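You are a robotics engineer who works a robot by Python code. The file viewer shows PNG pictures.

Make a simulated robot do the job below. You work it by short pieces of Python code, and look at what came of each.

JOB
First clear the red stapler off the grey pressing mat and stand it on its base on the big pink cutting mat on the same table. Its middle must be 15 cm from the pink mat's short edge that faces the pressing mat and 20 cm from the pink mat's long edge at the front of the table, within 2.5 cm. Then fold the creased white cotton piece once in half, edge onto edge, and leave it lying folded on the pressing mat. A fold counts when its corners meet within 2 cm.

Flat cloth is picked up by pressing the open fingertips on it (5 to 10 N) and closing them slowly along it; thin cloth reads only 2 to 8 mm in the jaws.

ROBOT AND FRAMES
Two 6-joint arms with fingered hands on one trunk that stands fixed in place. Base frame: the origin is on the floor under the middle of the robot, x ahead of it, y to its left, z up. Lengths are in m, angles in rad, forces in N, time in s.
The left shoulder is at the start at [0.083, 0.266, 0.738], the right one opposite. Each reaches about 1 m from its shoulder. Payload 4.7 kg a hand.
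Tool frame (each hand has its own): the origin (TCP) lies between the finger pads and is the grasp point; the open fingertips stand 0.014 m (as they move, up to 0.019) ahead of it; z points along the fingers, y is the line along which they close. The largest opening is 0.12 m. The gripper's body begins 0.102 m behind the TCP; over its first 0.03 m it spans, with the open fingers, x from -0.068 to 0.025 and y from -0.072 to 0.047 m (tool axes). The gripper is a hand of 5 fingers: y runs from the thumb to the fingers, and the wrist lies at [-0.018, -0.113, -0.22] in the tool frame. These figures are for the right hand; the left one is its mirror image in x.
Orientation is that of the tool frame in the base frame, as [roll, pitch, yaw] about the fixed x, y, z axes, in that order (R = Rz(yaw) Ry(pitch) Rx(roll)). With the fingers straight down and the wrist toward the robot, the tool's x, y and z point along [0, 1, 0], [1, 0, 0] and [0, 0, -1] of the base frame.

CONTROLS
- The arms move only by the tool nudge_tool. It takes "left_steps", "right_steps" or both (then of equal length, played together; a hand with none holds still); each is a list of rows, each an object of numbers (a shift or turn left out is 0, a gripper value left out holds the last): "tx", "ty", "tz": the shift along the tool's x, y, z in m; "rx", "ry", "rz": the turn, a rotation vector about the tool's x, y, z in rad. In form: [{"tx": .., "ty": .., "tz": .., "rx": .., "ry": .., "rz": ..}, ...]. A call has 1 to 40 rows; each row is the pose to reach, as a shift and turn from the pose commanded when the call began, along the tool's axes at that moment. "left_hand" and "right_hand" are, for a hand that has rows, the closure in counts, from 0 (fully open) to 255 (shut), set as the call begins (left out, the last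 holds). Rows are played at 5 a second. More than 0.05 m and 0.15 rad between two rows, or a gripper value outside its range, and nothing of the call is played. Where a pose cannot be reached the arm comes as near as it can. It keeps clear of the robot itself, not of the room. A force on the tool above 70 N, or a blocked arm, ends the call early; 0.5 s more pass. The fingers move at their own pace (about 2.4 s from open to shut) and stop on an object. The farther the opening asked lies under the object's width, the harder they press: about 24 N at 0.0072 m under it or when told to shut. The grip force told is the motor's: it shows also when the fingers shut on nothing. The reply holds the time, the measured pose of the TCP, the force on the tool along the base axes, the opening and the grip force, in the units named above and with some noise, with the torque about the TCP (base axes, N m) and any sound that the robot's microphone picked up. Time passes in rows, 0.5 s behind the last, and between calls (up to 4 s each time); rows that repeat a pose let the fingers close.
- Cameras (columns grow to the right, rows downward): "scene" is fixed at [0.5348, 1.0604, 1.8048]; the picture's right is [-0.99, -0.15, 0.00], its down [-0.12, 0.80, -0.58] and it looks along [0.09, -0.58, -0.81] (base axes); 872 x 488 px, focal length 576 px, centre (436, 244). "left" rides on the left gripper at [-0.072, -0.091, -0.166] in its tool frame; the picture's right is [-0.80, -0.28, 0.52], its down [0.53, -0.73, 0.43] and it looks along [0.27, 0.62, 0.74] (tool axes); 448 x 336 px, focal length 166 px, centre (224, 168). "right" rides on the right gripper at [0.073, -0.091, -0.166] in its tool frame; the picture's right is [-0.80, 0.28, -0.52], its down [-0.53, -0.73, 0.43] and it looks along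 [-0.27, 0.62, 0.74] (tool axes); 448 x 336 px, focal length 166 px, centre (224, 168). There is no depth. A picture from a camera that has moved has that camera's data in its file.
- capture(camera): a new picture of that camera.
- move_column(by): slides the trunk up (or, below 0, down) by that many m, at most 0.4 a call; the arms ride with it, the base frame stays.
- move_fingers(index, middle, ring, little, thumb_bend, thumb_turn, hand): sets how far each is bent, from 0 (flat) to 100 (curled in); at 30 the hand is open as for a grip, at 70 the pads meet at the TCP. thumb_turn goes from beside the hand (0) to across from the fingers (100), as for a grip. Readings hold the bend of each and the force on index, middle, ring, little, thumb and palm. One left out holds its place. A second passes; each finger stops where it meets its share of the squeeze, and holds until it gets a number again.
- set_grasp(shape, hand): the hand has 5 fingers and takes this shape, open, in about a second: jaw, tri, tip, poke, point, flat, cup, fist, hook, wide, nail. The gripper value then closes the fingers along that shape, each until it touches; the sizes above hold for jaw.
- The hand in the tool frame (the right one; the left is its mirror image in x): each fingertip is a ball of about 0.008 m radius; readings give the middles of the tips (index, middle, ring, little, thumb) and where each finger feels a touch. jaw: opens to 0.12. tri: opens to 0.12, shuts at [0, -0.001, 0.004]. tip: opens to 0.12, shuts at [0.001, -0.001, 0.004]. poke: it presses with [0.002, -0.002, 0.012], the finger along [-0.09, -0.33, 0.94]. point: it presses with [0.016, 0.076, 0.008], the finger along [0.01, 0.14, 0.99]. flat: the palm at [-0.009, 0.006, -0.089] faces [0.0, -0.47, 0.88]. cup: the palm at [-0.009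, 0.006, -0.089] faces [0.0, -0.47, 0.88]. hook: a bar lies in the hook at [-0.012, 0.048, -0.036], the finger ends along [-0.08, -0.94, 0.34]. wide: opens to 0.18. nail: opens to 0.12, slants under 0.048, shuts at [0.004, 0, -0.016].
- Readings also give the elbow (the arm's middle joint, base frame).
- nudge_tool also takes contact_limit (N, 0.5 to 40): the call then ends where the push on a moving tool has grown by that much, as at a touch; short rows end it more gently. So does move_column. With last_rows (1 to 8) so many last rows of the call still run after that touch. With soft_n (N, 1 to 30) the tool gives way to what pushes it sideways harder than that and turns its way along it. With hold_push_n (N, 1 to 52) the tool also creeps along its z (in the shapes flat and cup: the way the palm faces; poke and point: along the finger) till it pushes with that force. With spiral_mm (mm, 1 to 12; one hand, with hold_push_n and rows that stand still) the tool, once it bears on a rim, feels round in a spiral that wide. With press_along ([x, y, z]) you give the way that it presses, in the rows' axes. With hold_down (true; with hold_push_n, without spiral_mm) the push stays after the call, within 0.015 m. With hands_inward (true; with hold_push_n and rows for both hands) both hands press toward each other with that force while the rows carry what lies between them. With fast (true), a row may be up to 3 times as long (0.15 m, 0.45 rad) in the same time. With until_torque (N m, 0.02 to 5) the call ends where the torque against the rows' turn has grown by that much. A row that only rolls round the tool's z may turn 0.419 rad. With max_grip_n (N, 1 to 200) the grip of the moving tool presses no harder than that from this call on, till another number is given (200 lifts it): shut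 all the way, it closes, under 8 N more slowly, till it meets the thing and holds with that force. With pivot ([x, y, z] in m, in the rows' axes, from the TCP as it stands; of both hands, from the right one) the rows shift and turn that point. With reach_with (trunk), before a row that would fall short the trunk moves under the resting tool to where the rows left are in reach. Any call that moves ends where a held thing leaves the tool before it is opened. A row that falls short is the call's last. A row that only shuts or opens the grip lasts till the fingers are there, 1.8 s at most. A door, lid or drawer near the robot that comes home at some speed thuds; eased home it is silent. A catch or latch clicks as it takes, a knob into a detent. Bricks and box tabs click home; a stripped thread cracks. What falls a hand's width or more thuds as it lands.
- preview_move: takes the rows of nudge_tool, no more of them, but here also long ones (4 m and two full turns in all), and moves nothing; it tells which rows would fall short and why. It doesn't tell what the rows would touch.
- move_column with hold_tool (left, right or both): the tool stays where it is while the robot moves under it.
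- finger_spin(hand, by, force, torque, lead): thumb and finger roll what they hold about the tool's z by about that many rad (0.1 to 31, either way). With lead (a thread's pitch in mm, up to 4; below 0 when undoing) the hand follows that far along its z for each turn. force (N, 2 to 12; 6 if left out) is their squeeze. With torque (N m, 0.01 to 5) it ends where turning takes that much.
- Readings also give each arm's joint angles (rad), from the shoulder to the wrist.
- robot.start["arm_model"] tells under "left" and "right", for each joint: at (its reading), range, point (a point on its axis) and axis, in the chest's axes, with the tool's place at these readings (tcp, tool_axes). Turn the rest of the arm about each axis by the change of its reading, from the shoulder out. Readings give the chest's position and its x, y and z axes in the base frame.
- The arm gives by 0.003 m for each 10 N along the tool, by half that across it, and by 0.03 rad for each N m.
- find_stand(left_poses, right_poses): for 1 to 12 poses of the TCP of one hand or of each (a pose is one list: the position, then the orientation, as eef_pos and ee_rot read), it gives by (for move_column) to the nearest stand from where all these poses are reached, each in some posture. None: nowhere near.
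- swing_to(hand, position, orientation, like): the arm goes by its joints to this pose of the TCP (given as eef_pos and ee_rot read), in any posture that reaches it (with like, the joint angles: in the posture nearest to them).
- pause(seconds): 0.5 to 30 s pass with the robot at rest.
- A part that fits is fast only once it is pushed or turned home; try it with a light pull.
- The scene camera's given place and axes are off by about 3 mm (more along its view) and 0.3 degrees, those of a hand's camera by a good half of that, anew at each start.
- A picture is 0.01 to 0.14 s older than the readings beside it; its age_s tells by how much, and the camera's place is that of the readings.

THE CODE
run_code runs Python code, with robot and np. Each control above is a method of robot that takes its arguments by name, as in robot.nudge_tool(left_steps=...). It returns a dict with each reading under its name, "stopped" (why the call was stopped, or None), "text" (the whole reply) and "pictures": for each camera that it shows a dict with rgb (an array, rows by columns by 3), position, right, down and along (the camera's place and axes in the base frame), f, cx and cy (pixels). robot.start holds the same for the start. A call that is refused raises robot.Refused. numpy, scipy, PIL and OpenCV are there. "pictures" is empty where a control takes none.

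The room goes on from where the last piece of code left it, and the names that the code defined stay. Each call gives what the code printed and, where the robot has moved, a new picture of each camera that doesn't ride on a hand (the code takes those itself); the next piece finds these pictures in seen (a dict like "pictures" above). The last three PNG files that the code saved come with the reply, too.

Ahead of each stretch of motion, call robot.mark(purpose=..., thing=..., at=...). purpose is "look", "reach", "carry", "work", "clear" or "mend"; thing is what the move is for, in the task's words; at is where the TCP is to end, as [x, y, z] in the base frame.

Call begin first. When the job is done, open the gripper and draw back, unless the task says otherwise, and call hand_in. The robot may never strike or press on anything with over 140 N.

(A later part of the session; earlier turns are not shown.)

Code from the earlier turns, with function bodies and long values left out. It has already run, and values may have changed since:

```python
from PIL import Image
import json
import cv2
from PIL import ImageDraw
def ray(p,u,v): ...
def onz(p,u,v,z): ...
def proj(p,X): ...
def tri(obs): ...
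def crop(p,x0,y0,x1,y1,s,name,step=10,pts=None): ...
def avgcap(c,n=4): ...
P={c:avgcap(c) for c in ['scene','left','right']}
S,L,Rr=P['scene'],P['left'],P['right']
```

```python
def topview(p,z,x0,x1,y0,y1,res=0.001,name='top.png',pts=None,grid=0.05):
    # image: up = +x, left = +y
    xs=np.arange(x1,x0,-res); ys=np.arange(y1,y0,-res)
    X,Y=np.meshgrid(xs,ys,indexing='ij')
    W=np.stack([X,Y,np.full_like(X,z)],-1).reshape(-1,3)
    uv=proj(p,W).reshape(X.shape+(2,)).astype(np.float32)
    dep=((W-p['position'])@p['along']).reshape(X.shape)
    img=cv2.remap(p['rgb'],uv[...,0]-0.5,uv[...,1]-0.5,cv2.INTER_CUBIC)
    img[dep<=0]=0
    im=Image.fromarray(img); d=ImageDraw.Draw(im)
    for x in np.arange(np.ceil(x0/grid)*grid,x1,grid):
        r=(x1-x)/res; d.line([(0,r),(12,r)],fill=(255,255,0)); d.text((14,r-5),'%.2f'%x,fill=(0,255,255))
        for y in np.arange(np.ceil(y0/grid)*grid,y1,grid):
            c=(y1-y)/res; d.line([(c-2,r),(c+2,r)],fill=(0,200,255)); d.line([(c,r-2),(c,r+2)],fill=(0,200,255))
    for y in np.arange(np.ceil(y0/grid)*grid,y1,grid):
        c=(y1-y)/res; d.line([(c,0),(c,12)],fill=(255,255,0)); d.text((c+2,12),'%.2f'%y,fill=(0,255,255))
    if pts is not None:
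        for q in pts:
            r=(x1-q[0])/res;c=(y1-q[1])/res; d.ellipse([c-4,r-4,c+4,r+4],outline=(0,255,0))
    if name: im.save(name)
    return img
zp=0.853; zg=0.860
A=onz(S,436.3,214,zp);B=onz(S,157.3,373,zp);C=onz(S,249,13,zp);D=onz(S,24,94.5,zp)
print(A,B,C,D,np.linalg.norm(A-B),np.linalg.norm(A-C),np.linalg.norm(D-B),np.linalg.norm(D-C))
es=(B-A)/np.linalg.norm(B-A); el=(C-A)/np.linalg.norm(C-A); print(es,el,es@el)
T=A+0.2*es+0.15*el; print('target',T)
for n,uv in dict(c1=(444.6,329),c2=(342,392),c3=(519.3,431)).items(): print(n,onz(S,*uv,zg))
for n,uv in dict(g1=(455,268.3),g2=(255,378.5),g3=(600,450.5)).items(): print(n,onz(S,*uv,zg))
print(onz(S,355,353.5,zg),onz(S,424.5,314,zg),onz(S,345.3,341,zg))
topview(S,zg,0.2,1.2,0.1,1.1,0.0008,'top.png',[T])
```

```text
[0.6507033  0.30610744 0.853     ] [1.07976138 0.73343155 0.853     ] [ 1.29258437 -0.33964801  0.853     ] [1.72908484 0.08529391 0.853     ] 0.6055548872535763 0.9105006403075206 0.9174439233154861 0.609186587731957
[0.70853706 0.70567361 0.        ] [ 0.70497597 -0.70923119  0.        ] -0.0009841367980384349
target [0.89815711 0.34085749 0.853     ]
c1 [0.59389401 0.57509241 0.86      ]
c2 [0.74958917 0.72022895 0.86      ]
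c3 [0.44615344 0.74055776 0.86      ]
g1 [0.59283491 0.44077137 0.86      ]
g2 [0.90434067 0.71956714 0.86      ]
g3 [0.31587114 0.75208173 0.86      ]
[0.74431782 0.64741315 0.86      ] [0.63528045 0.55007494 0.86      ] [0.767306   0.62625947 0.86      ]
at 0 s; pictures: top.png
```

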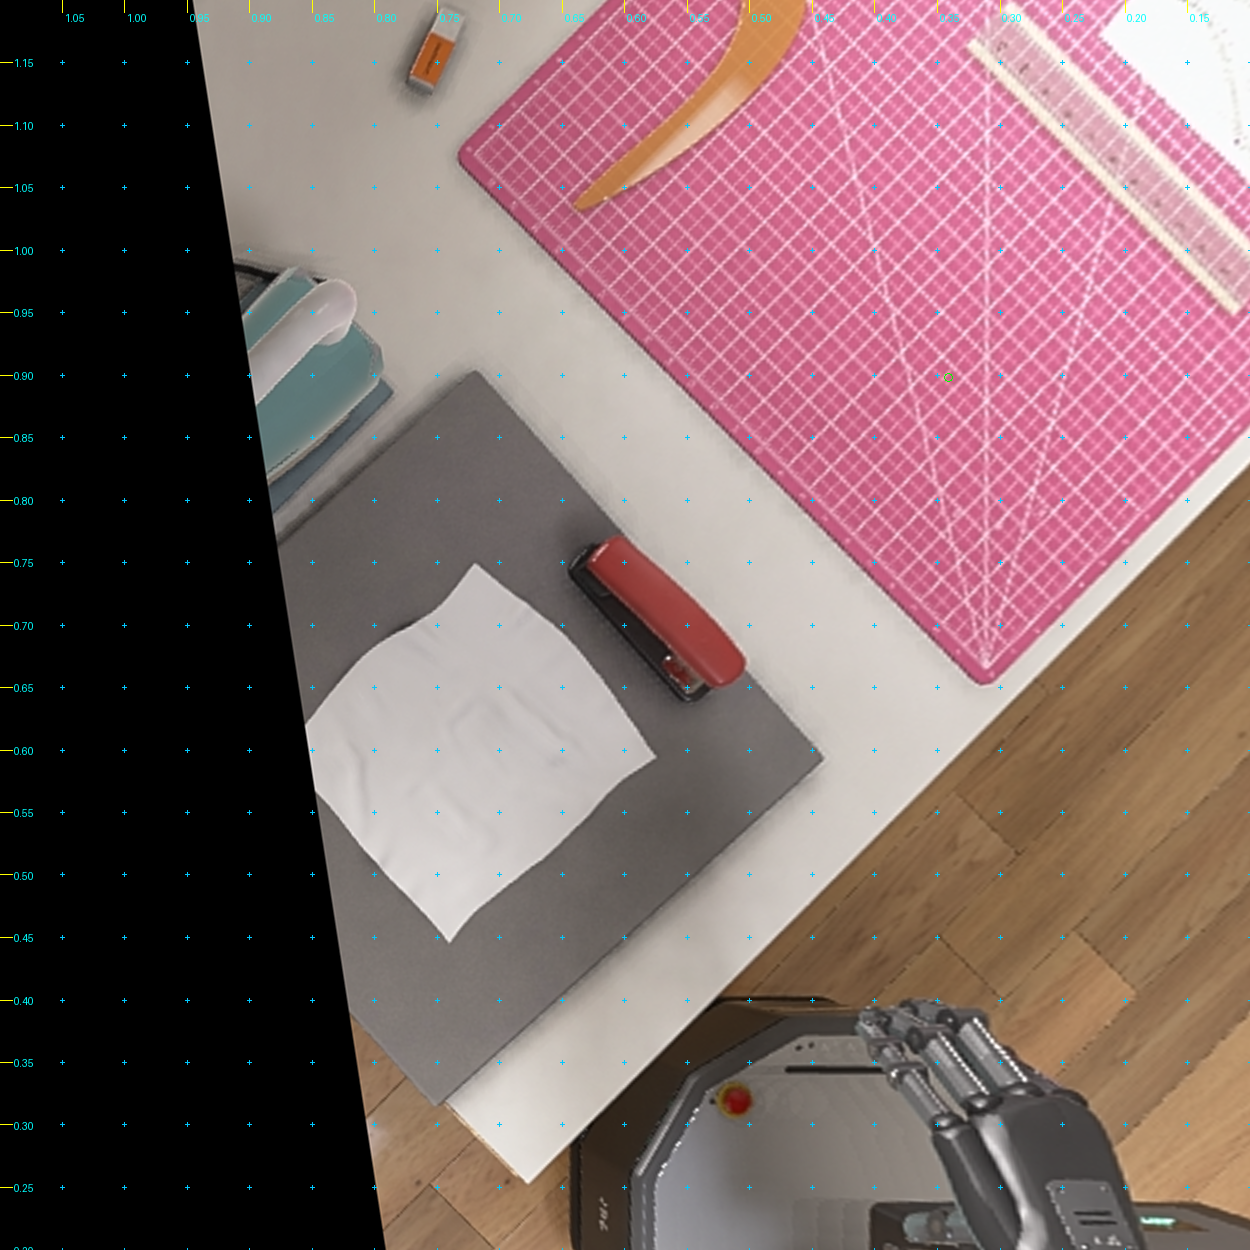

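```python
from scipy.spatial.transform import Rotation as Rot
from scipy.optimize import least_squares
AM=robot.start['arm_model']
chestP=np.array(robot.start['chest position']); chestR=np.array(robot.start['chest axes']).T
def fk(q,side='left',dz=0,full=False):
    m=AM[side]; R=np.eye(3); t=np.zeros(3); pts=[]
    for i in range(7):
        a=np.array(m['axis'][i]); p=np.array(m['point'][i])
        pts.append(R@p+t)
        if np.linalg.norm(a)<0.5: continue
        Ri=Rot.from_rotvec(a/np.linalg.norm(a)*(q[i]-m['at'][i])).as_matrix()
        t=R@(p-Ri@p)+t; R=R@Ri
    pos=R@np.array(m['tcp'])+t; Rt=R@np.array(m['tool_axes']).T
    o=chestP+[0,0,dz]
    if full: return chestR@pos+o, chestR@Rt, np.array([chestR@p+o for p in pts])
    return chestR@pos+o, chestR@Rt
idx=[0,1,3,4,5,6]
def ik(pos,R,q0,side='left',dz=0):
    rg=np.array(AM[side]['range'])[idx]
    def f(x):
        q=np.zeros(7); q[idx]=x; p,Rm=fk(q,side,dz)
        return np.r_[p-pos,0.3*Rot.from_matrix(Rm@R.T).as_rotvec()]
    x0=np.clip(np.array(q0)[idx],rg[:,0]+1e-3,rg[:,1]-1e-3)
    s=least_squares(f,x0,bounds=(rg[:,0],rg[:,1]),xtol=1e-6,ftol=1e-8,max_nfev=60)
    q=np.zeros(7); q[idx]=s.x
    return q,np.linalg.norm(s.fun)
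def Rdown(psi,tilt=0,roll=0):
    # y axis heading psi (deg); tilt: rotation about tool x (deg), + = fingers point toward -y ; roll about tool y
    a=np.radians(psi); y=np.array([np.cos(a),np.sin(a),0]); z=np.array([0,0,-1.]); x=np.cross(y,z)
    return np.array([x,y,z]).T@Rot.from_euler('x',tilt,degrees=True).as_matrix()@Rot.from_euler('y',roll,degrees=True).as_matrix()
q0=np.array(robot.start['left_joint angles'])
print(fk(q0,full=True))
np.set_printoptions(precision=3,suppress=True,linewidth=160)
for dz in [0,0.2,0.3,0.4,0.5,0.6]:
    print('dz',dz)
    q=q0
    for n,p,psi in [('st',(0.701,0.586,0.885),-48.3),('tg',(0.898,0.341,0.878),-45),('tg',(0.898,0.341,0.878),-20),('tg',(0.898,0.341,0.878),0),('near',(0.52,0.658,0.87),43),('far',(0.675,0.80,0.87),43),('r',(0.675,0.645,0.87),-47),('l',(0.52,0.815,0.87),-47)]:
        q,e=ik(np.array(p),Rdown(psi),q0,dz=dz)
        print('  ',n,psi,q,round(e,4),fk(q,dz=dz,full=True)[2][3])
```

```text
(array([0.33869985, 0.48139305, 1.02936302]), array([[ 1.99243340e-03,  1.00000984e+00,  2.66571506e-03],
       [ 1.00000620e+00, -2.07168484e-03,  8.58611265e-04],
       [ 8.64370574e-04,  2.66391604e-03, -1.00002017e+00]]), array([[ 0.0704027 ,  0.19230198,  0.73407926],
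       [ 0.08343543,  0.26660695,  0.73809061],
       [ 0.04089893,  0.34951662,  0.82602782],
       [-0.03185319,  0.53746979,  1.04910878],
       [ 0.04318442,  0.53946378,  1.1284834 ],
       [ 0.22468424,  0.49931003,  1.24935139],
       [ 0.25789543,  0.49932564,  1.20558299]]))
dz 0
   st -48.3 [-0.191  2.465  0.     1.403  2.862 -0.883 -1.053] 0.1608 [0.143 0.538 1.058]
   tg -45 [-0.115  2.566  0.     1.832  2.862 -0.244 -0.744] 0.3365 [0.131 0.502 1.087]
   tg -20 [-0.162  2.566  0.     1.799  2.862 -0.172 -0.426] 0.3076 [0.143 0.503 1.084]
   tg 0 [-0.205  2.566  0.     1.761  2.862 -0.15  -0.192] 0.2996 [0.153 0.504 1.081]
   near 43 [ 0.005  2.398  0.     1.501  1.954 -1.145  0.79 ] 0.0 [0.102 0.557 1.048]
   far 43 [-0.793  2.566  0.     0.651  2.804 -0.947  0.092] 0.0503 [0.272 0.529 0.999]
   r -47 [ 1.795  1.1    0.     0.169  0.776 -1.95  -1.229] 0.0194 [0.375 0.523 0.944]
   l -47 [ 1.885  1.385  0.     0.038  0.581 -2.007 -1.552] 0.0498 [0.271 0.593 0.962]
dz 0.2
   st -48.3 [ 1.115  1.05   0.     0.897  1.303 -1.872 -0.878] 0.0 [0.385 0.574 0.928]
   tg -45 [-0.304  2.566  0.     1.966  2.862 -0.061 -0.821] 0.3364 [0.176 0.507 1.272]
   tg -20 [-0.54   2.566  0.     1.742  1.18   0.394  1.175] 0.2869 [0.227 0.516 1.242]
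   tg 0 [-0.511  2.566  0.     1.788  1.392  0.24   1.213] 0.2909 [0.221 0.515 1.246]
   near 43 [ 0.215  1.806  0.     1.881  1.282 -1.406  1.131] 0.0 [0.113 0.681 1.041]
   far 43 [ 0.953  1.19   0.     0.984  0.617 -1.588  0.331] 0.0 [0.326 0.62  0.918]
   r -47 [ 1.08   1.124  0.     0.799  1.328 -1.86  -0.994] 0.0 [0.361 0.596 0.935]
   l -47 [ 1.223  1.37   0.     0.22   1.145 -1.96  -1.582] 0.0 [0.295 0.633 1.021]
dz 0.3
   st -48.3 [ 0.909  1.023  0.     0.998  1.357 -1.735 -0.898] 0.0 [0.361 0.586 0.962]
   tg -45 [-0.682  2.566  0.     1.736  1.165  0.587  0.807] 0.3093 [0.254 0.523 1.319]
   tg -20 [-0.657  2.566  0.     1.791  1.43   0.429  0.872] 0.3022 [0.249 0.522 1.323]
   tg 0 [-0.632  2.566  0.     1.834  1.727  0.309  0.835] 0.306 [0.245 0.52  1.328]
   near 43 [ 0.089  1.649  0.     1.951  1.079 -1.367  1.204] 0.0 [0.113 0.693 1.071]
   far 43 [ 0.745  1.157  0.     1.065  0.667 -1.454  0.422] 0.0 [0.299 0.629 0.96 ]
   r -47 [ 0.868  1.094  0.     0.896  1.403 -1.717 -1.016] 0.0 [0.337 0.606 0.97 ]
   l -47 [ 0.765  1.353  0.     0.526  1.549 -1.821 -1.465] 0.0 [0.256 0.659 1.026]
dz 0.4
   st -48.3 [ 0.767  0.963  0.     1.003  1.348 -1.607 -0.977] 0.0 [0.343 0.582 1.008]
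   tg -45 [ 1.359  0.496  0.     0.171  0.891 -1.242 -1.069] 0.0029 [0.508 0.359 1.122]
   tg -20 [-0.775  2.566  0.     1.825  1.602  0.491  0.645] 0.3287 [0.269 0.528 1.402]
   tg 0 [-0.755  2.566  0.     1.863  1.886  0.4    0.633] 0.3322 [0.266 0.527 1.406]
   near 43 [ 0.044  1.396  0.     1.953  0.835 -1.403  1.161] 0.0 [0.112 0.688 1.061]
   far 43 [ 0.612  1.083  0.     1.058  0.643 -1.303  0.459] 0.0 [0.284 0.622 1.008]
   r -47 [ 0.734  1.029  0.     0.887  1.403 -1.588 -1.101] 0.0 [0.323 0.601 1.018]
   l -47 [ 0.621  1.274  0.     0.518  1.6   -1.692 -1.552] 0.0 [0.249 0.656 1.074]
dz 0.5
   st -48.3 [ 0.685  0.881  0.     0.912  1.312 -1.486 -1.108] 0.0 [0.335 0.566 1.064]
   tg -45 [ 1.237  0.452  0.     0.171  0.93  -1.11  -1.142] 0.0136 [0.501 0.357 1.165]
   tg -20 [ 1.039  0.418  0.     0.653  0.626 -1.125 -0.444] 0.0 [0.472 0.368 1.081]
   tg 0 [ 0.978  0.37   0.     0.827  0.333 -1.164  0.026] 0.0 [0.46  0.356 1.051]
   near 43 [ 0.007  1.15   0.     1.883  0.613 -1.372  1.059] 0.0 [0.105 0.658 1.06 ]
   far 43 [ 0.545  0.984  0.     0.96   0.586 -1.13   0.448] 0.0 [0.281 0.603 1.062]
   r -47 [ 0.674  0.94   0.     0.767  1.369 -1.471 -1.249] 0.0 [0.323 0.583 1.078]
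   l -47 [ 0.727  1.157  0.     0.169  1.459 -1.595 -1.832] 0.0014 [0.295 0.63  1.156]
dz 0.6
   st -48.3 [ 0.678  0.789  0.     0.688  1.278 -1.358 -1.314] 0.0 [0.346 0.539 1.137]
   tg -45 [ 1.12   0.404  0.     0.171  0.972 -0.963 -1.222] 0.0345 [0.487 0.353 1.21 ]
   tg -20 [ 1.123  0.369  0.     0.171  0.758 -0.782 -0.715] 0.0041 [0.489 0.338 1.207]
   tg 0 [ 0.977  0.324  0.     0.54   0.341 -0.88  -0.046] 0.0 [0.461 0.337 1.144]
   near 43 [-0.014  0.936  0.     1.743  0.429 -1.257  0.945] 0.0 [0.098 0.612 1.08 ]
   far 43 [ 0.553  0.874  0.     0.735  0.537 -0.908  0.38 ] 0.0 [0.298 0.574 1.13 ]
   r -47 [ 0.734  0.84   0.     0.423  1.33  -1.343 -1.525] 0.0 [0.355 0.55  1.165]
   l -47 [ 0.615  1.064  0.     0.17   1.522 -1.443 -1.908] 0.0215 [0.288 0.618 1.203]
at 0 s; pictures: none, as the robot has not moved
```

```python
from scipy.spatial.transform import Slerp
p0=np.array(robot.start['left_eef_pos']); R0=Rot.from_euler('xyz',robot.start['left_ee_rot']).as_matrix()
q=q0
for dz in np.arange(0,0.46,0.05):
    q,e=ik(p0,R0,q,dz=dz); print(round(dz,2),q,round(e,4),fk(q,dz=dz,full=True)[2][3])
def simpath(q,poses,dz,n=8,show=True):
    for (pa,Ra),(pb,Rb) in zip(poses[:-1],poses[1:]):
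        sl=Slerp([0,1],Rot.from_matrix([Ra,Rb]))
        for s in np.linspace(0,1,n+1)[1:]:
            p=np.array(pa)*(1-s)+np.array(pb)*s
            q,e=ik(p,sl(s).as_matrix(),q,dz=dz)
            if show: print('  ',p,q,round(e,4),fk(q,dz=dz,full=True)[2][3])
    return q
q=q0
for dz in np.arange(0,0.41,0.05): q,e=ik(p0,R0,q,dz=dz)
print('hold')
q=simpath(q,[(p0,R0),((0.701,0.586,1.0),Rdown(-48.3)),((0.701,0.586,0.885),Rdown(-48.3)),((0.898,0.341,0.93),Rdown(-22)),((0.898,0.341,0.878),Rdown(-22))],0.4,5)
print('plain')
q=simpath(q0,[(p0+[0,0,.4],R0),((0.701,0.586,1.0),Rdown(-48.3))],0.4,10)
print(robot.find_stand(left_poses=[[0.701,0.586,0.885,*Rot.from_matrix(Rdown(-48.3)).as_euler('xyz')],[0.898,0.341,0.878,*Rot.from_matrix(Rdown(-22)).as_euler('xyz')],[0.675,0.80,0.87,*Rot.from_matrix(Rdown(43)).as_euler('xyz')],[0.52,0.658,0.87,*Rot.from_matrix(Rdown(43)).as_euler('xyz')]]))
```

```text
0.0 [ 0.608  2.476  0.     1.578  2.414 -1.509  0.175] 0.0 [-0.029  0.538  1.05 ]
0.05 [ 0.767  2.301  0.     1.761  2.246 -1.551  0.356] 0.0 [-0.014  0.592  1.049]
0.1 [ 1.1    1.922  0.     1.924  2.008 -1.872  0.642] 0.0053 [0.085 0.66  1.009]
0.15 [ 1.018  1.922  0.     2.019  1.993 -1.818  0.694] 0.0333 [0.088 0.661 1.057]
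0.2 [ 0.922  1.921  0.     2.129  1.959 -1.746  0.759] 0.0569 [0.091 0.661 1.106]
0.25 [ 0.807  1.921  0.     2.25   1.898 -1.655  0.838] 0.0752 [0.094 0.662 1.153]
0.3 [ 0.668  1.92   0.     2.377  1.796 -1.548  0.934] 0.0875 [0.097 0.663 1.2  ]
0.35 [ 0.495  1.919  0.     2.499  1.639 -1.433  1.047] 0.0931 [0.1   0.665 1.245]
0.4 [ 0.259  1.927  0.     2.513  1.478 -1.278  1.068] 0.0936 [0.101 0.666 1.291]
0.45 [-0.003  1.934  0.     2.513  1.269 -1.098  1.115] 0.089 [0.103 0.667 1.336]
hold
   [0.414 0.505 1.022] [ 0.104  1.921  0.     2.242  1.572 -1.021  0.61 ] 0.0692 [0.103 0.668 1.284]
   [0.486 0.525 1.017] [-0.015  1.922  0.     1.998  1.844 -0.816  0.079] 0.0234 [0.103 0.669 1.28 ]
   [0.557 0.545 1.011] [ 0.371  1.474  0.     1.778  1.678 -1.296 -0.166] 0.0 [0.168 0.686 1.116]
   [0.629 0.566 1.006] [ 0.658  1.203  0.     1.445  1.537 -1.594 -0.487] 0.0 [0.271 0.643 1.057]
   [0.701 0.586 1.   ] [ 0.935  1.029  0.     0.989  1.354 -1.755 -0.891] 0.0 [0.364 0.585 1.071]
   [0.701 0.586 0.977] [ 0.895  1.019  0.     1.002  1.358 -1.724 -0.903] 0.0 [0.359 0.586 1.057]
   [0.701 0.586 0.954] [ 0.858  1.007  0.     1.009  1.359 -1.694 -0.917] 0.0 [0.354 0.586 1.044]
   [0.701 0.586 0.931] [ 0.824  0.994  0.     1.012  1.357 -1.664 -0.935] 0.0 [0.35  0.586 1.031]
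   [0.701 0.586 0.908] [ 0.794  0.979  0.     1.01   1.354 -1.635 -0.955] 0.0 [0.346 0.584 1.019]
   [0.701 0.586 0.885] [ 0.767  0.963  0.     1.003  1.348 -1.607 -0.977] 0.0 [0.343 0.582 1.008]
   [0.74  0.537 0.894] [ 0.825  0.878  0.     1.046  1.225 -1.574 -0.813] 0.0 [0.371 0.553 1.001]
   [0.78  0.488 0.903] [ 0.894  0.784  0.     1.051  1.084 -1.548 -0.673] 0.0 [0.403 0.518 0.999]
   [0.819 0.439 0.912] [ 0.973  0.686  0.     1.016  0.936 -1.517 -0.556] 0.0 [0.434 0.476 1.004]
   [0.859 0.39  0.921] [ 1.064  0.588  0.     0.933  0.788 -1.469 -0.457] 0.0 [0.464 0.431 1.018]
   [0.898 0.341 0.93 ] [ 1.173  0.494  0.     0.786  0.649 -1.389 -0.372] 0.0 [0.49  0.382 1.045]
   [0.898 0.341 0.92 ] [ 1.16   0.489  0.     0.785  0.648 -1.375 -0.377] 0.0 [0.488 0.381 1.039]
   [0.898 0.341 0.909] [ 1.148  0.485  0.     0.782  0.647 -1.36  -0.382] 0.0 [0.487 0.381 1.033]
   [0.898 0.341 0.899] [ 1.136  0.48   0.     0.779  0.646 -1.345 -0.387] 0.0 [0.485 0.381 1.028]
   [0.898 0.341 0.888] [ 1.125  0.475  0.     0.774  0.646 -1.33  -0.393] 0.0 [0.484 0.38  1.023]
   [0.898 0.341 0.878] [ 1.114  0.47   0.     0.767  0.645 -1.313 -0.399] 0.0 [0.483 0.379 1.018]
plain
   [0.378 0.494 1.385] [ 0.591  2.365  0.     1.649  2.349 -1.437  0.15 ] 0.0 [-0.003  0.571  1.427]
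   [0.414 0.505 1.342] [ 0.545  2.267  0.     1.69   2.294 -1.366  0.098] 0.0 [0.024 0.597 1.404]
   [0.45  0.515 1.299] [ 0.448  2.208  0.     1.7    2.281 -1.271 -0.004] 0.0 [0.048 0.61  1.39 ]
   [0.486 0.525 1.257] [ 0.27   2.217  0.     1.679  2.359 -1.127 -0.183] 0.0 [0.069 0.607 1.395]
   [0.522 0.535 1.214] [ 0.027  2.289  0.     1.624  2.559 -0.969 -0.459] 0.0 [0.099 0.589 1.416]
   [0.557 0.545 1.171] [-0.237  2.389  0.     1.538  2.862 -0.868 -0.81 ] 0.0001 [0.146 0.564 1.433]
   [0.593 0.555 1.128] [-0.296  2.359  0.     1.592  2.862 -0.747 -0.92 ] 0.0346 [0.153 0.574 1.421]
   [0.629 0.566 1.086] [-0.35   2.337  0.     1.64   2.862 -0.638 -1.028] 0.073 [0.159 0.582 1.41 ]
   [0.665 0.576 1.043] [-0.401  2.322  0.     1.679  2.862 -0.546 -1.133] 0.1147 [0.164 0.587 1.401]
   [0.701 0.586 1.   ] [-0.45   2.318  0.     1.711  2.862 -0.469 -1.233] 0.159 [0.17  0.59  1.395]
{'stopped': None, 'text': 'by: None', 'by': None, 'pictures': {}}
at 0 s; pictures: scene
```

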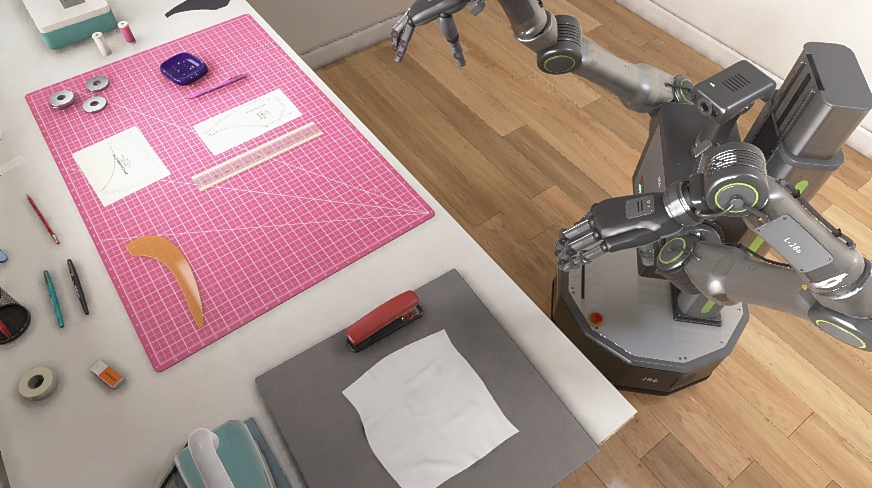

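```python
def pose(p,R): return [float(x) for x in p]+[float(x) for x in Rot.from_matrix(R).as_euler('xyz')]
for n,p,R in [('st',(0.701,0.586,0.885),Rdown(-48.3)),('tg-22',(0.898,0.341,0.878),Rdown(-22)),('tg0',(0.898,0.341,0.878),Rdown(0)),('tg-22 lean',(0.898,0.341,0.878),Rdown(-22,0,10)),('tg-22 lean-',(0.898,0.341,0.878),Rdown(-22,0,-10)),('far',(0.675,0.80,0.87),Rdown(43)),('near',(0.52,0.658,0.87),Rdown(43)),('r',(0.675,0.645,0.87),Rdown(-47)),('l',(0.52,0.815,0.87),Rdown(-47))]:
    print(n,robot.find_stand(left_poses=[pose(p,R)])['text'])
def rows_to(poses,pc,Rc):
    out=[]
    for p,R in poses:
        t=Rc.T@(np.array(p)-pc); r=Rot.from_matrix(Rc.T@R).as_rotvec()
        out.append(dict(tx=float(t[0]),ty=float(t[1]),tz=float(t[2]),rx=float(r[0]),ry=float(r[1]),rz=float(r[2])))
    return out
for p,R in [((0.701,0.586,1.0),Rdown(-48.3)),((0.898,0.341,0.878),Rdown(-22)),((0.675,0.80,0.87),Rdown(43)),((0.52,0.658,0.87),Rdown(43))]:
    print(robot.preview_move(left_steps=rows_to([(p,R)],p0,R0))['text'])
```

```text
st by: 0.3
tg-22 by: None
tg0 by: 0.3
tg-22 lean by: 0.3
tg-22 lean- by: None
far by: 0.3
near by: 0.0
r by: 0.3
l by: None
left hand would fall short: row 1 (row 1: joint 2 at its end (1 is at the shoulder); short by 0.245 m and 0.541 rad; the last pose is in reach with the trunk moved by 0.15 m; with reach_with the robot looks for a place from which the rows are in reach)
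left fingertips at the last pose, as now bent (base frame): [[0.739, 0.528, 0.997], [0.754, 0.542, 0.996], [0.77, 0.554, 1.001], [0.782, 0.568, 1.023], [0.653, 0.635, 0.998]]
left hand would fall short: row 1 (row 1: joint 2 at its end (1 is at the shoulder); short by 0.513 m and 0.332 rad; the last pose is in reach with the trunk moved by 0.15 m; with reach_with the robot looks for a place from which the rows are in reach)
left fingertips at the last pose, as now bent (base frame): [[0.957, 0.307, 0.876], [0.964, 0.325, 0.875], [0.973, 0.343, 0.88], [0.977, 0.361, 0.902], [0.832, 0.365, 0.876]]
left hand would fall short: row 1 (row 1: joint 2 at its end (1 is at the shoulder); short by 0.117 m and 0.192 rad; another posture of the arm reaches the last pose; with reach_with the robot looks for a place from which the rows are in reach)
left fingertips at the last pose, as now bent (base frame): [[0.728, 0.839, 0.867], [0.714, 0.854, 0.866], [0.701, 0.869, 0.871], [0.688, 0.881, 0.893], [0.623, 0.751, 0.868]]
every row is in reach
left fingertips at the last pose, as now bent (base frame): [[0.573, 0.697, 0.867], [0.559, 0.712, 0.866], [0.546, 0.727, 0.871], [0.532, 0.739, 0.893], [0.468, 0.609, 0.868]]
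at 0 s; pictures: scene
```

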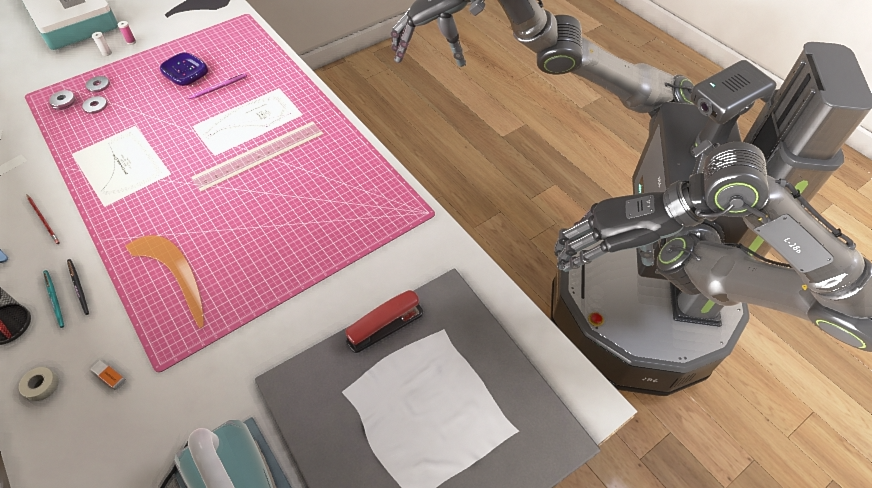

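```python
qs,e=ik(np.array([0.701,0.586,1.0]),Rdown(-48.3,0,8),[0.935,1.029,0,0.989,1.354,-1.755,-0.891],dz=0.4)
print(qs,e)
for s in np.linspace(0,1,9):
    p,R,pts=fk(q0*(1-s)+qs*s,dz=0.4,full=True); print(p,R[:,2],pts[3])
robot.mark(purpose='reach',thing='red stapler',at=[0.701,0.586,0.99])
r=robot.move_column(by=0.4)
print(r['text'])
```

```text
[ 0.845  1.061  0.     1.172  1.355 -1.656 -0.862] 2.4573947292905925e-13
[0.339 0.481 1.429] [ 0.003  0.001 -1.   ] [-0.032  0.537  1.449]
[0.37  0.54  1.405] [ 0.042  0.019 -0.999] [0.002 0.59  1.407]
[0.408 0.591 1.369] [ 0.076  0.032 -0.997] [0.043 0.631 1.36 ]
[0.452 0.63  1.322] [ 0.101  0.042 -0.994] [0.089 0.66  1.309]
[0.501 0.656 1.266] [ 0.117  0.051 -0.992] [0.138 0.675 1.255]
[0.553 0.665 1.204] [ 0.124  0.059 -0.991] [0.19  0.677 1.201]
[0.605 0.657 1.137] [ 0.122  0.068 -0.99 ] [0.242 0.665 1.149]
[0.656 0.631 1.068] [ 0.114  0.079 -0.99 ] [0.293 0.639 1.1  ]
[0.701 0.586 1.   ] [ 0.104  0.093 -0.99 ] [0.34  0.6   1.055]
t: 5.5
left_eef_pos: [0.3419, 0.4835, 1.4265]
left_ee_rot: [-3.139, 0.002, 1.571]
left_ft_force: [-0.3, -0.7, -0.7]
left_wrist_torque: [0.0, 0.02, 0.0]
left_opening: 0.1195
left_finger_force: 0.0
left_shape: jaw
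left_bend: [30.0, 30.0, 30.0, 30.0, 30.0, 97.0]
left_finger forces: [0.0, 0.0, 0.0, 0.0, 0.1, 0.0]
left_fingertips: [[-0.0068, 0.0681, 0.0044], [0.0132, 0.0677, 0.005], [0.0332, 0.0694, 0.0003], [0.0506, 0.0677, -0.0216], [-0.0001, -0.0691, 0.0039]]
left_joint angles: [0.621, 2.478, 0.0, 1.587, 2.416, -1.515, 0.183]
left_elbow: [-0.0325, 0.5364, 1.4523]
right_eef_pos: [0.7097, 0.0192, 1.4271]
right_ee_rot: [-3.141, 0.002, 1.57]
right_ft_force: [1.0, 0.5, 0.0]
right_wrist_torque: [-0.01, 0.04, 0.01]
right_opening: 0.1198
right_finger_force: 0.1
right_shape: jaw
right_bend: [30.0, 30.0, 30.0, 30.0, 30.0, 97.0]
right_finger forces: [0.0, 0.0, 0.0, 0.1, 0.0, 0.0]
right_fingertips: [[0.0068, 0.0678, 0.0042], [-0.0129, 0.0678, 0.0048], [-0.0327, 0.0693, 0.0001], [-0.0516, 0.0672, -0.0224], [-0.0001, -0.0687, 0.0039]]
right_joint angles: [2.145, 0.161, 0.0, 0.56, 0.244, -1.991, 0.428]
right_elbow: [0.4265, -0.1217, 1.395]
trunk travel left (down, up): [-0.611, 0.329]
chest position: [0.0026, 0.0012, 1.1341]
chest axes: [[1.0, 0.0, -0.003], [0.0, 1.0, -0.0023], [0.003, 0.0023, 1.0]]
at 6 s; pictures: scene
```

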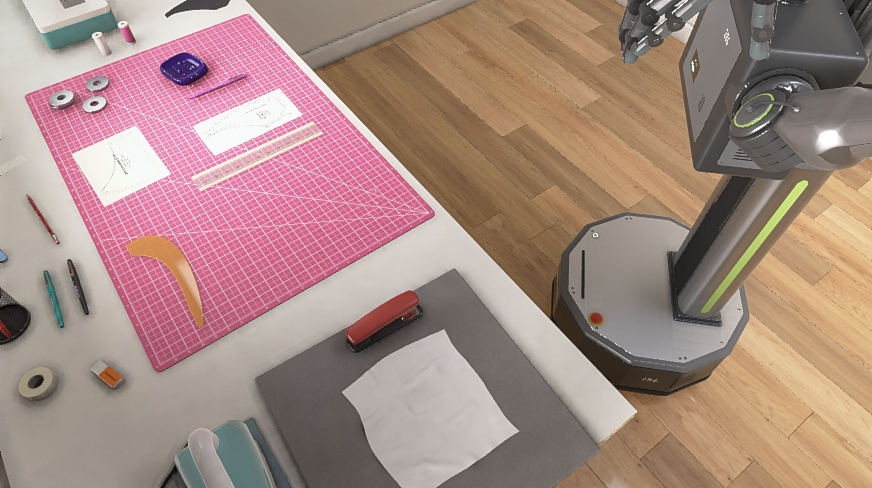

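```python
P2={c:avgcap(c) for c in ['scene','left','right']}
crop(P2['left'],0,0,448,336,3,'a.png',20)
crop(P2['right'],0,0,448,336,3,'b.png',20)
```

```text
at 6 s; pictures: a.png, b.png
```

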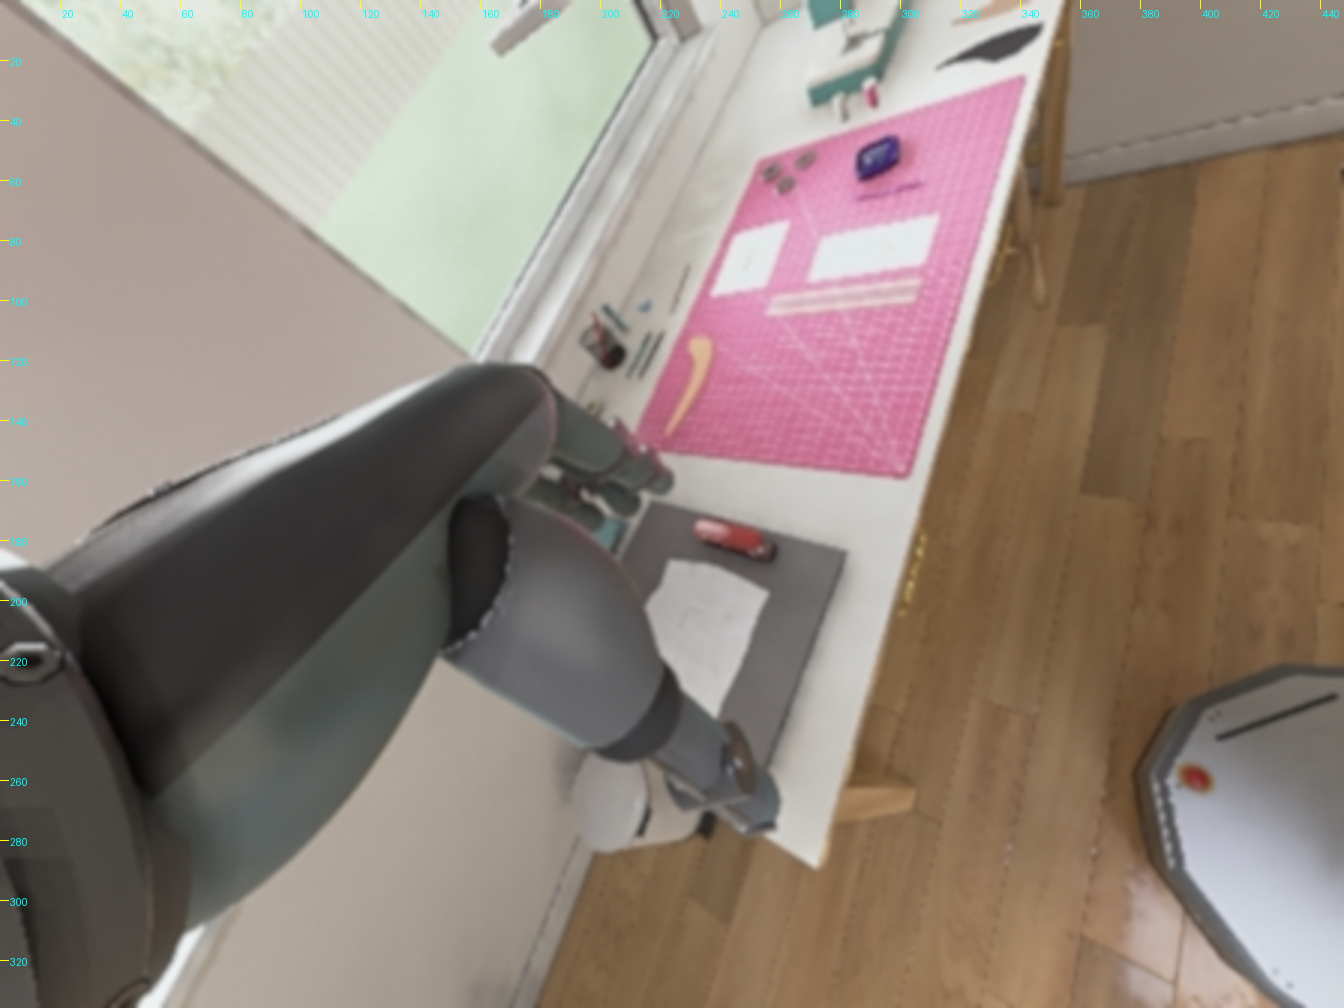

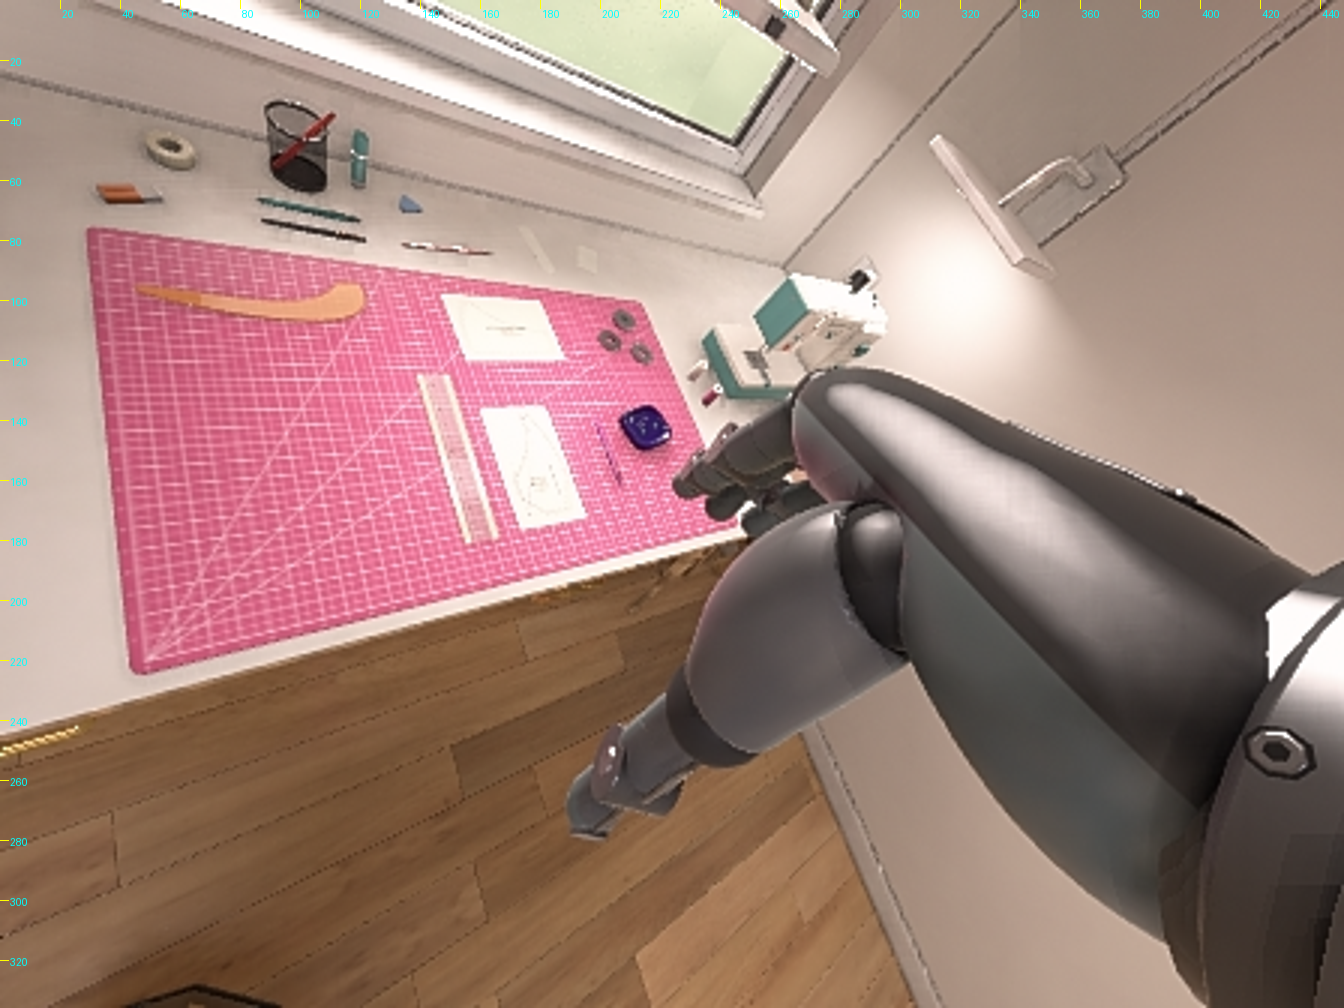

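```python
L2,R2=P2['left'],P2['right']
print(tri([(S,436.3,214),(L,278.3,95),(L2,303.3,159.3),(R2,43.3,225.3)]))
print(tri([(S,157.3,373),(L,163.5,109.7),(R2,28.7,75.3)]))
print(tri([(S,455,268.3),(L,245.3,133.5),(L2,282.3,183.5)]))
print('c1',tri([(S,444.6,329),(L2,256.5,197)]))
print('c2',tri([(S,342,392),(L2,222.7,186.3)]))
Rg=Rdown(-48.3,0,6)
pg=np.array([0.701,0.586,0.885])
pre=pg-Rg[:,2]*0.085
qs,e=ik(pre,Rg,qs,dz=0.4)
robot.mark(purpose='reach',thing='red stapler',at=pg.tolist())
r=robot.swing_to(hand='left',position=pre.tolist(),orientation=pose(pre,Rg)[3:],like=qs.tolist())
print(r['text'])
cmd=[pre.copy(),Rg.copy()]
L3=avgcap('left'); crop(L3,120,80,340,320,5,'a.png',10)
```

```text
(array([0.651, 0.303, 0.853]), [array([ 0.2, -1. ]), array([-0.5,  0.2]), array([-0.5,  0.5]), array([1.1, 0.3])])
(array([1.08 , 0.731, 0.853]), [array([ 0.4, -1.4]), array([-0.5,  0.7]), array([1. , 0.3])])
(array([0.595, 0.437, 0.856]), [array([-0.9, -0.9]), array([-0.4,  0.4]), array([0.3, 0.3])])
c1 (array([0.597, 0.574, 0.861]), [array([-1.3, -1.2]), array([0. , 0.7])])
c2 (array([0.751, 0.72 , 0.864]), [array([-1.2, -1.2]), array([0. , 0.5])])
t: 11.8
left_eef_pos: [0.6949, 0.58, 0.9694]
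left_ee_rot: [3.139, -0.102, 0.73]
left_ft_force: [0.5, -0.4, -0.2]
left_wrist_torque: [0.01, 0.01, -0.02]
left_opening: 0.1195
left_finger_force: 0.0
left_shape: jaw
left_bend: [30.0, 30.0, 30.0, 30.0, 30.0, 97.0]
left_finger forces: [0.1, 0.1, 0.0, 0.0, 0.0, 0.0]
left_fingertips: [[-0.0068, 0.0681, 0.0044], [0.0132, 0.0677, 0.005], [0.0332, 0.0694, 0.0003], [0.0506, 0.0677, -0.0216], [-0.0001, -0.0691, 0.0039]]
left_joint angles: [0.78, 1.059, 0.0, 1.216, 1.389, -1.632, -0.833]
left_elbow: [0.3303, 0.6032, 1.0393]
right_eef_pos: [0.7077, 0.0182, 1.427]
right_ee_rot: [-3.141, 0.002, 1.57]
right_ft_force: [-0.6, -0.2, 0.2]
right_wrist_torque: [-0.04, -0.02, 0.01]
right_opening: 0.1198
right_finger_force: 0.1
right_shape: jaw
right_bend: [30.0, 30.0, 30.0, 30.0, 30.0, 97.0]
right_finger forces: [0.0, 0.1, 0.1, 0.0, 0.0, 0.1]
right_fingertips: [[0.0068, 0.0678, 0.0042], [-0.0129, 0.0678, 0.0048], [-0.0327, 0.0693, 0.0001], [-0.0516, 0.0672, -0.0224], [-0.0001, -0.0687, 0.0039]]
right_joint angles: [2.142, 0.162, 0.0, 0.574, 0.244, -2.002, 0.429]
right_elbow: [0.4281, -0.1236, 1.3934]
trunk travel left (down, up): [-0.611, 0.329]
chest position: [0.0046, 0.0035, 1.1342]
chest axes: [[1.0, 0.0, -0.0047], [0.0, 1.0, -0.0027], [0.0047, 0.0027, 1.0]]
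at 12 s; pictures: scene, a.png
```

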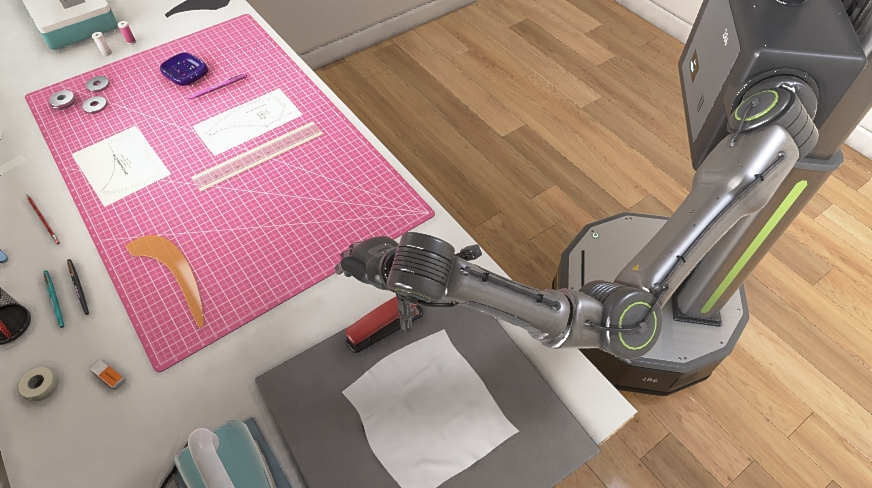

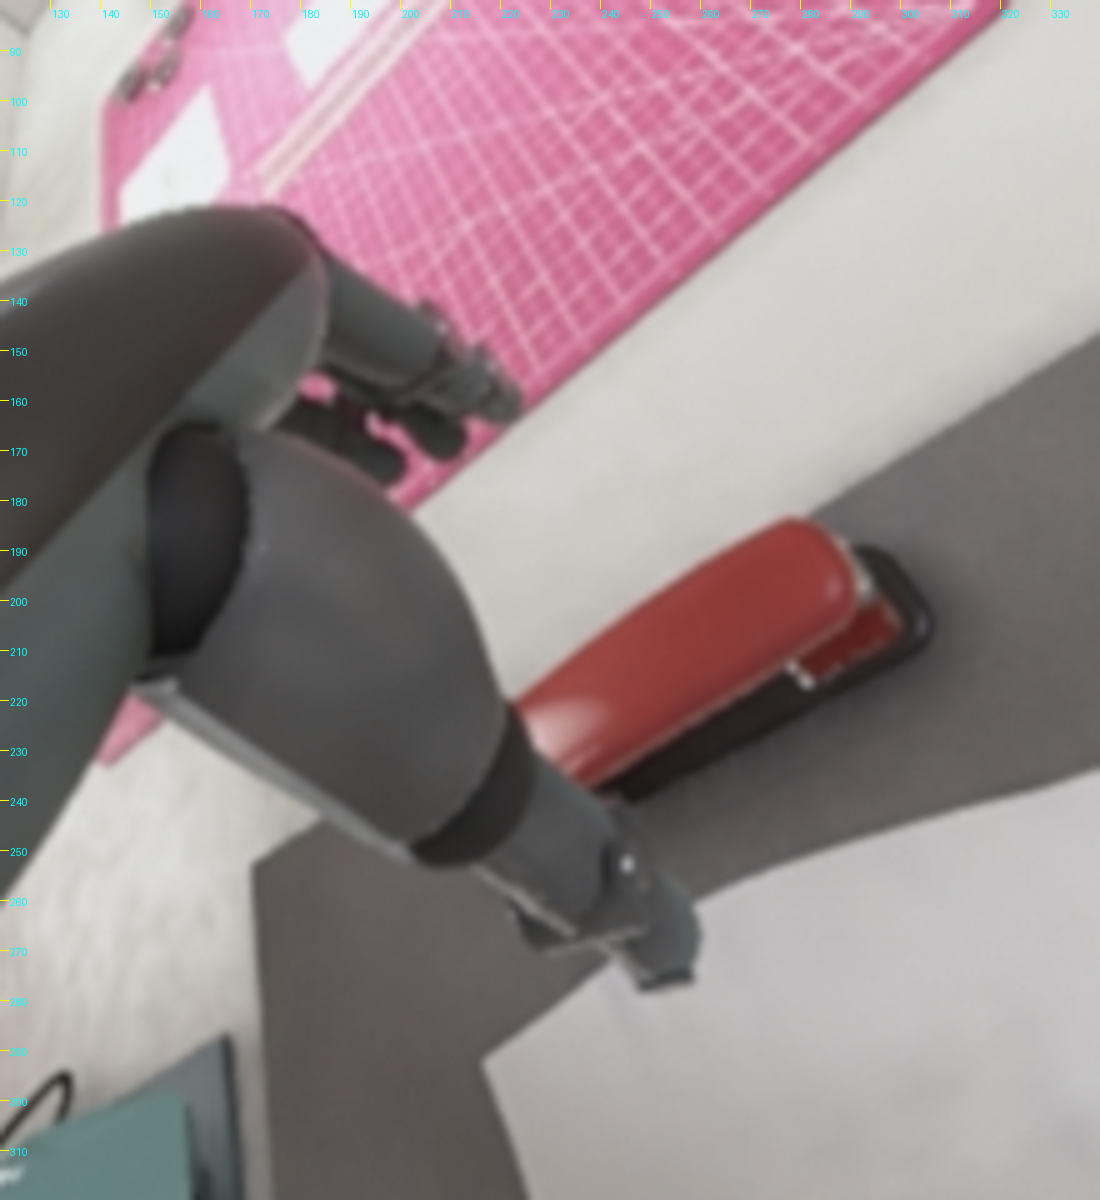

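```python
print('anvil glint',tri([(S,402.3,318.5),(L3,281,216)]))
print('c2',tri([(S,342,392),(L3,216.3,292),(L2,222.7,186.3)]))
print('g2',tri([(S,255,378.5),(L3,170,252.5)]))
print('nose glint',tri([(S,416.3,300.3),(L3,287,198)]))
print('base front near corner',tri([(S,421.5,313),(L3,304.5,205)]))
# rectified views in the stapler frame
ax=np.array([0.747,0.665,0]); ay=np.array([0.665,-0.747,0]); c0=np.array([0.701,0.586,0])
def sf(X): return np.array([(X-c0)@ax,(X-c0)@ay,X[2]])
for n,p,uv in [('base near edge',S,(365,348.7)),('base near edge',S,(415,319.7)),('base near L3',L3,(250,238.5)),('base near L3',L3,(298,214)),('front L3',L3,(303,197.5)),('far L3',L3,(292,189)),('rear S',S,(350,348.5)),('front S',S,(421,308))]:
    print(n,sf(onz(p,*uv,0.860)),sf(onz(p,*uv,0.868)))
for z in [0.89,0.90,0.91]:
    print(z,'cover far S',[sf(onz(S,*uv,z)) for uv in [(350,325.5),(380,305),(405,291.5)]])
    print(z,'cover near S',[sf(onz(S,*uv,z)) for uv in [(358,343.5),(385,325),(415,306)]])
    print(z,'cover far L3',[sf(onz(L3,*uv,z)) for uv in [(225,218),(250,198),(274,185)]])
    print(z,'cover near L3',[sf(onz(L3,*uv,z)) for uv in [(240,236.5),(265,219.5),(287,205)]])
    print(z,'cover top L',[sf(onz(L,*uv,z)) for uv in [(186,126),(196,126)]])
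crop(L3,0,0,448,336,3,'a.png',20)
```

```text
anvil glint (array([0.671, 0.569, 0.863]), [array([1.2, 1. ]), array([-1.5, -1.3])])
c2 (array([0.751, 0.72 , 0.862]), [array([-1. , -0.9]), array([-1.4,  0.2]), array([0.4, 0.6])])
g2 (array([0.908, 0.717, 0.854]), [array([-0.3, -0.5]), array([0.2, 0.4])])
nose glint (array([0.65 , 0.548, 0.903]), [array([-0., -0.]), array([0., 0.])])
base front near corner (array([0.642, 0.544, 0.851]), [array([0.2, 0.1]), array([-0.2, -0.1])])
base near edge [ 0.054 -0.019  0.86 ] [ 0.055 -0.022  0.868]
base near edge [-0.052 -0.017  0.86 ] [-0.05  -0.021  0.868]
base near L3 [ 0.031 -0.017  0.86 ] [ 0.027 -0.019  0.868]
base near L3 [-0.058 -0.018  0.86 ] [-0.059 -0.02   0.868]
front L3 [-0.077 -0.001  0.86 ] [-0.078 -0.003  0.868]
far L3 [-0.07  0.02  0.86] [-0.071  0.016  0.868]
rear S [ 0.076 -0.004  0.86 ] [ 0.077 -0.008  0.868]
front S [-0.074 -0.003  0.86 ] [-0.072 -0.006  0.868]
0.89 cover far S [array([0.059, 0.021, 0.89 ]), array([-0.007,  0.029,  0.89 ]), array([-0.059,  0.028,  0.89 ])]
0.89 cover near S [array([ 0.064, -0.017,  0.89 ]), array([ 0.006, -0.012,  0.89 ]), array([-0.059, -0.008,  0.89 ])]
0.89 cover far L3 [array([0.047, 0.024, 0.89 ]), array([-0.01,  0.03,  0.89]), array([-0.054,  0.027,  0.89 ])]
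0.89 cover near L3 [array([ 0.031, -0.016,  0.89 ]), array([-0.018, -0.012,  0.89 ]), array([-0.056, -0.009,  0.89 ])]
0.89 cover top L [array([0.055, 0.034, 0.89 ]), array([0.001, 0.036, 0.89 ])]
0.9 cover far S [array([0.06 , 0.016, 0.9  ]), array([-0.004,  0.023,  0.9  ]), array([-0.057,  0.023,  0.9  ])]
0.9 cover near S [array([ 0.065, -0.022,  0.9  ]), array([ 0.008, -0.017,  0.9  ]), array([-0.056, -0.013,  0.9  ])]
0.9 cover far L3 [array([0.041, 0.019, 0.9  ]), array([-0.014,  0.025,  0.9  ]), array([-0.056,  0.022,  0.9  ])]
0.9 cover near L3 [array([ 0.025, -0.019,  0.9  ]), array([-0.021, -0.015,  0.9  ]), array([-0.058, -0.013,  0.9  ])]
0.9 cover top L [array([0.039, 0.027, 0.9  ]), array([-0.014,  0.029,  0.9  ])]
0.91 cover far S [array([0.062, 0.011, 0.91 ]), array([-0.002,  0.018,  0.91 ]), array([-0.054,  0.018,  0.91 ])]
0.91 cover near S [array([ 0.066, -0.027,  0.91 ]), array([ 0.01 , -0.022,  0.91 ]), array([-0.053, -0.018,  0.91 ])]
0.91 cover far L3 [array([0.035, 0.014, 0.91 ]), array([-0.017,  0.02 ,  0.91 ]), array([-0.058,  0.017,  0.91 ])]
0.91 cover near L3 [array([ 0.02 , -0.022,  0.91 ]), array([-0.025, -0.018,  0.91 ]), array([-0.06 , -0.016,  0.91 ])]
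0.91 cover top L [array([0.022, 0.02 , 0.91 ]), array([-0.029,  0.022,  0.91 ])]
at 12 s; pictures: a.png
```

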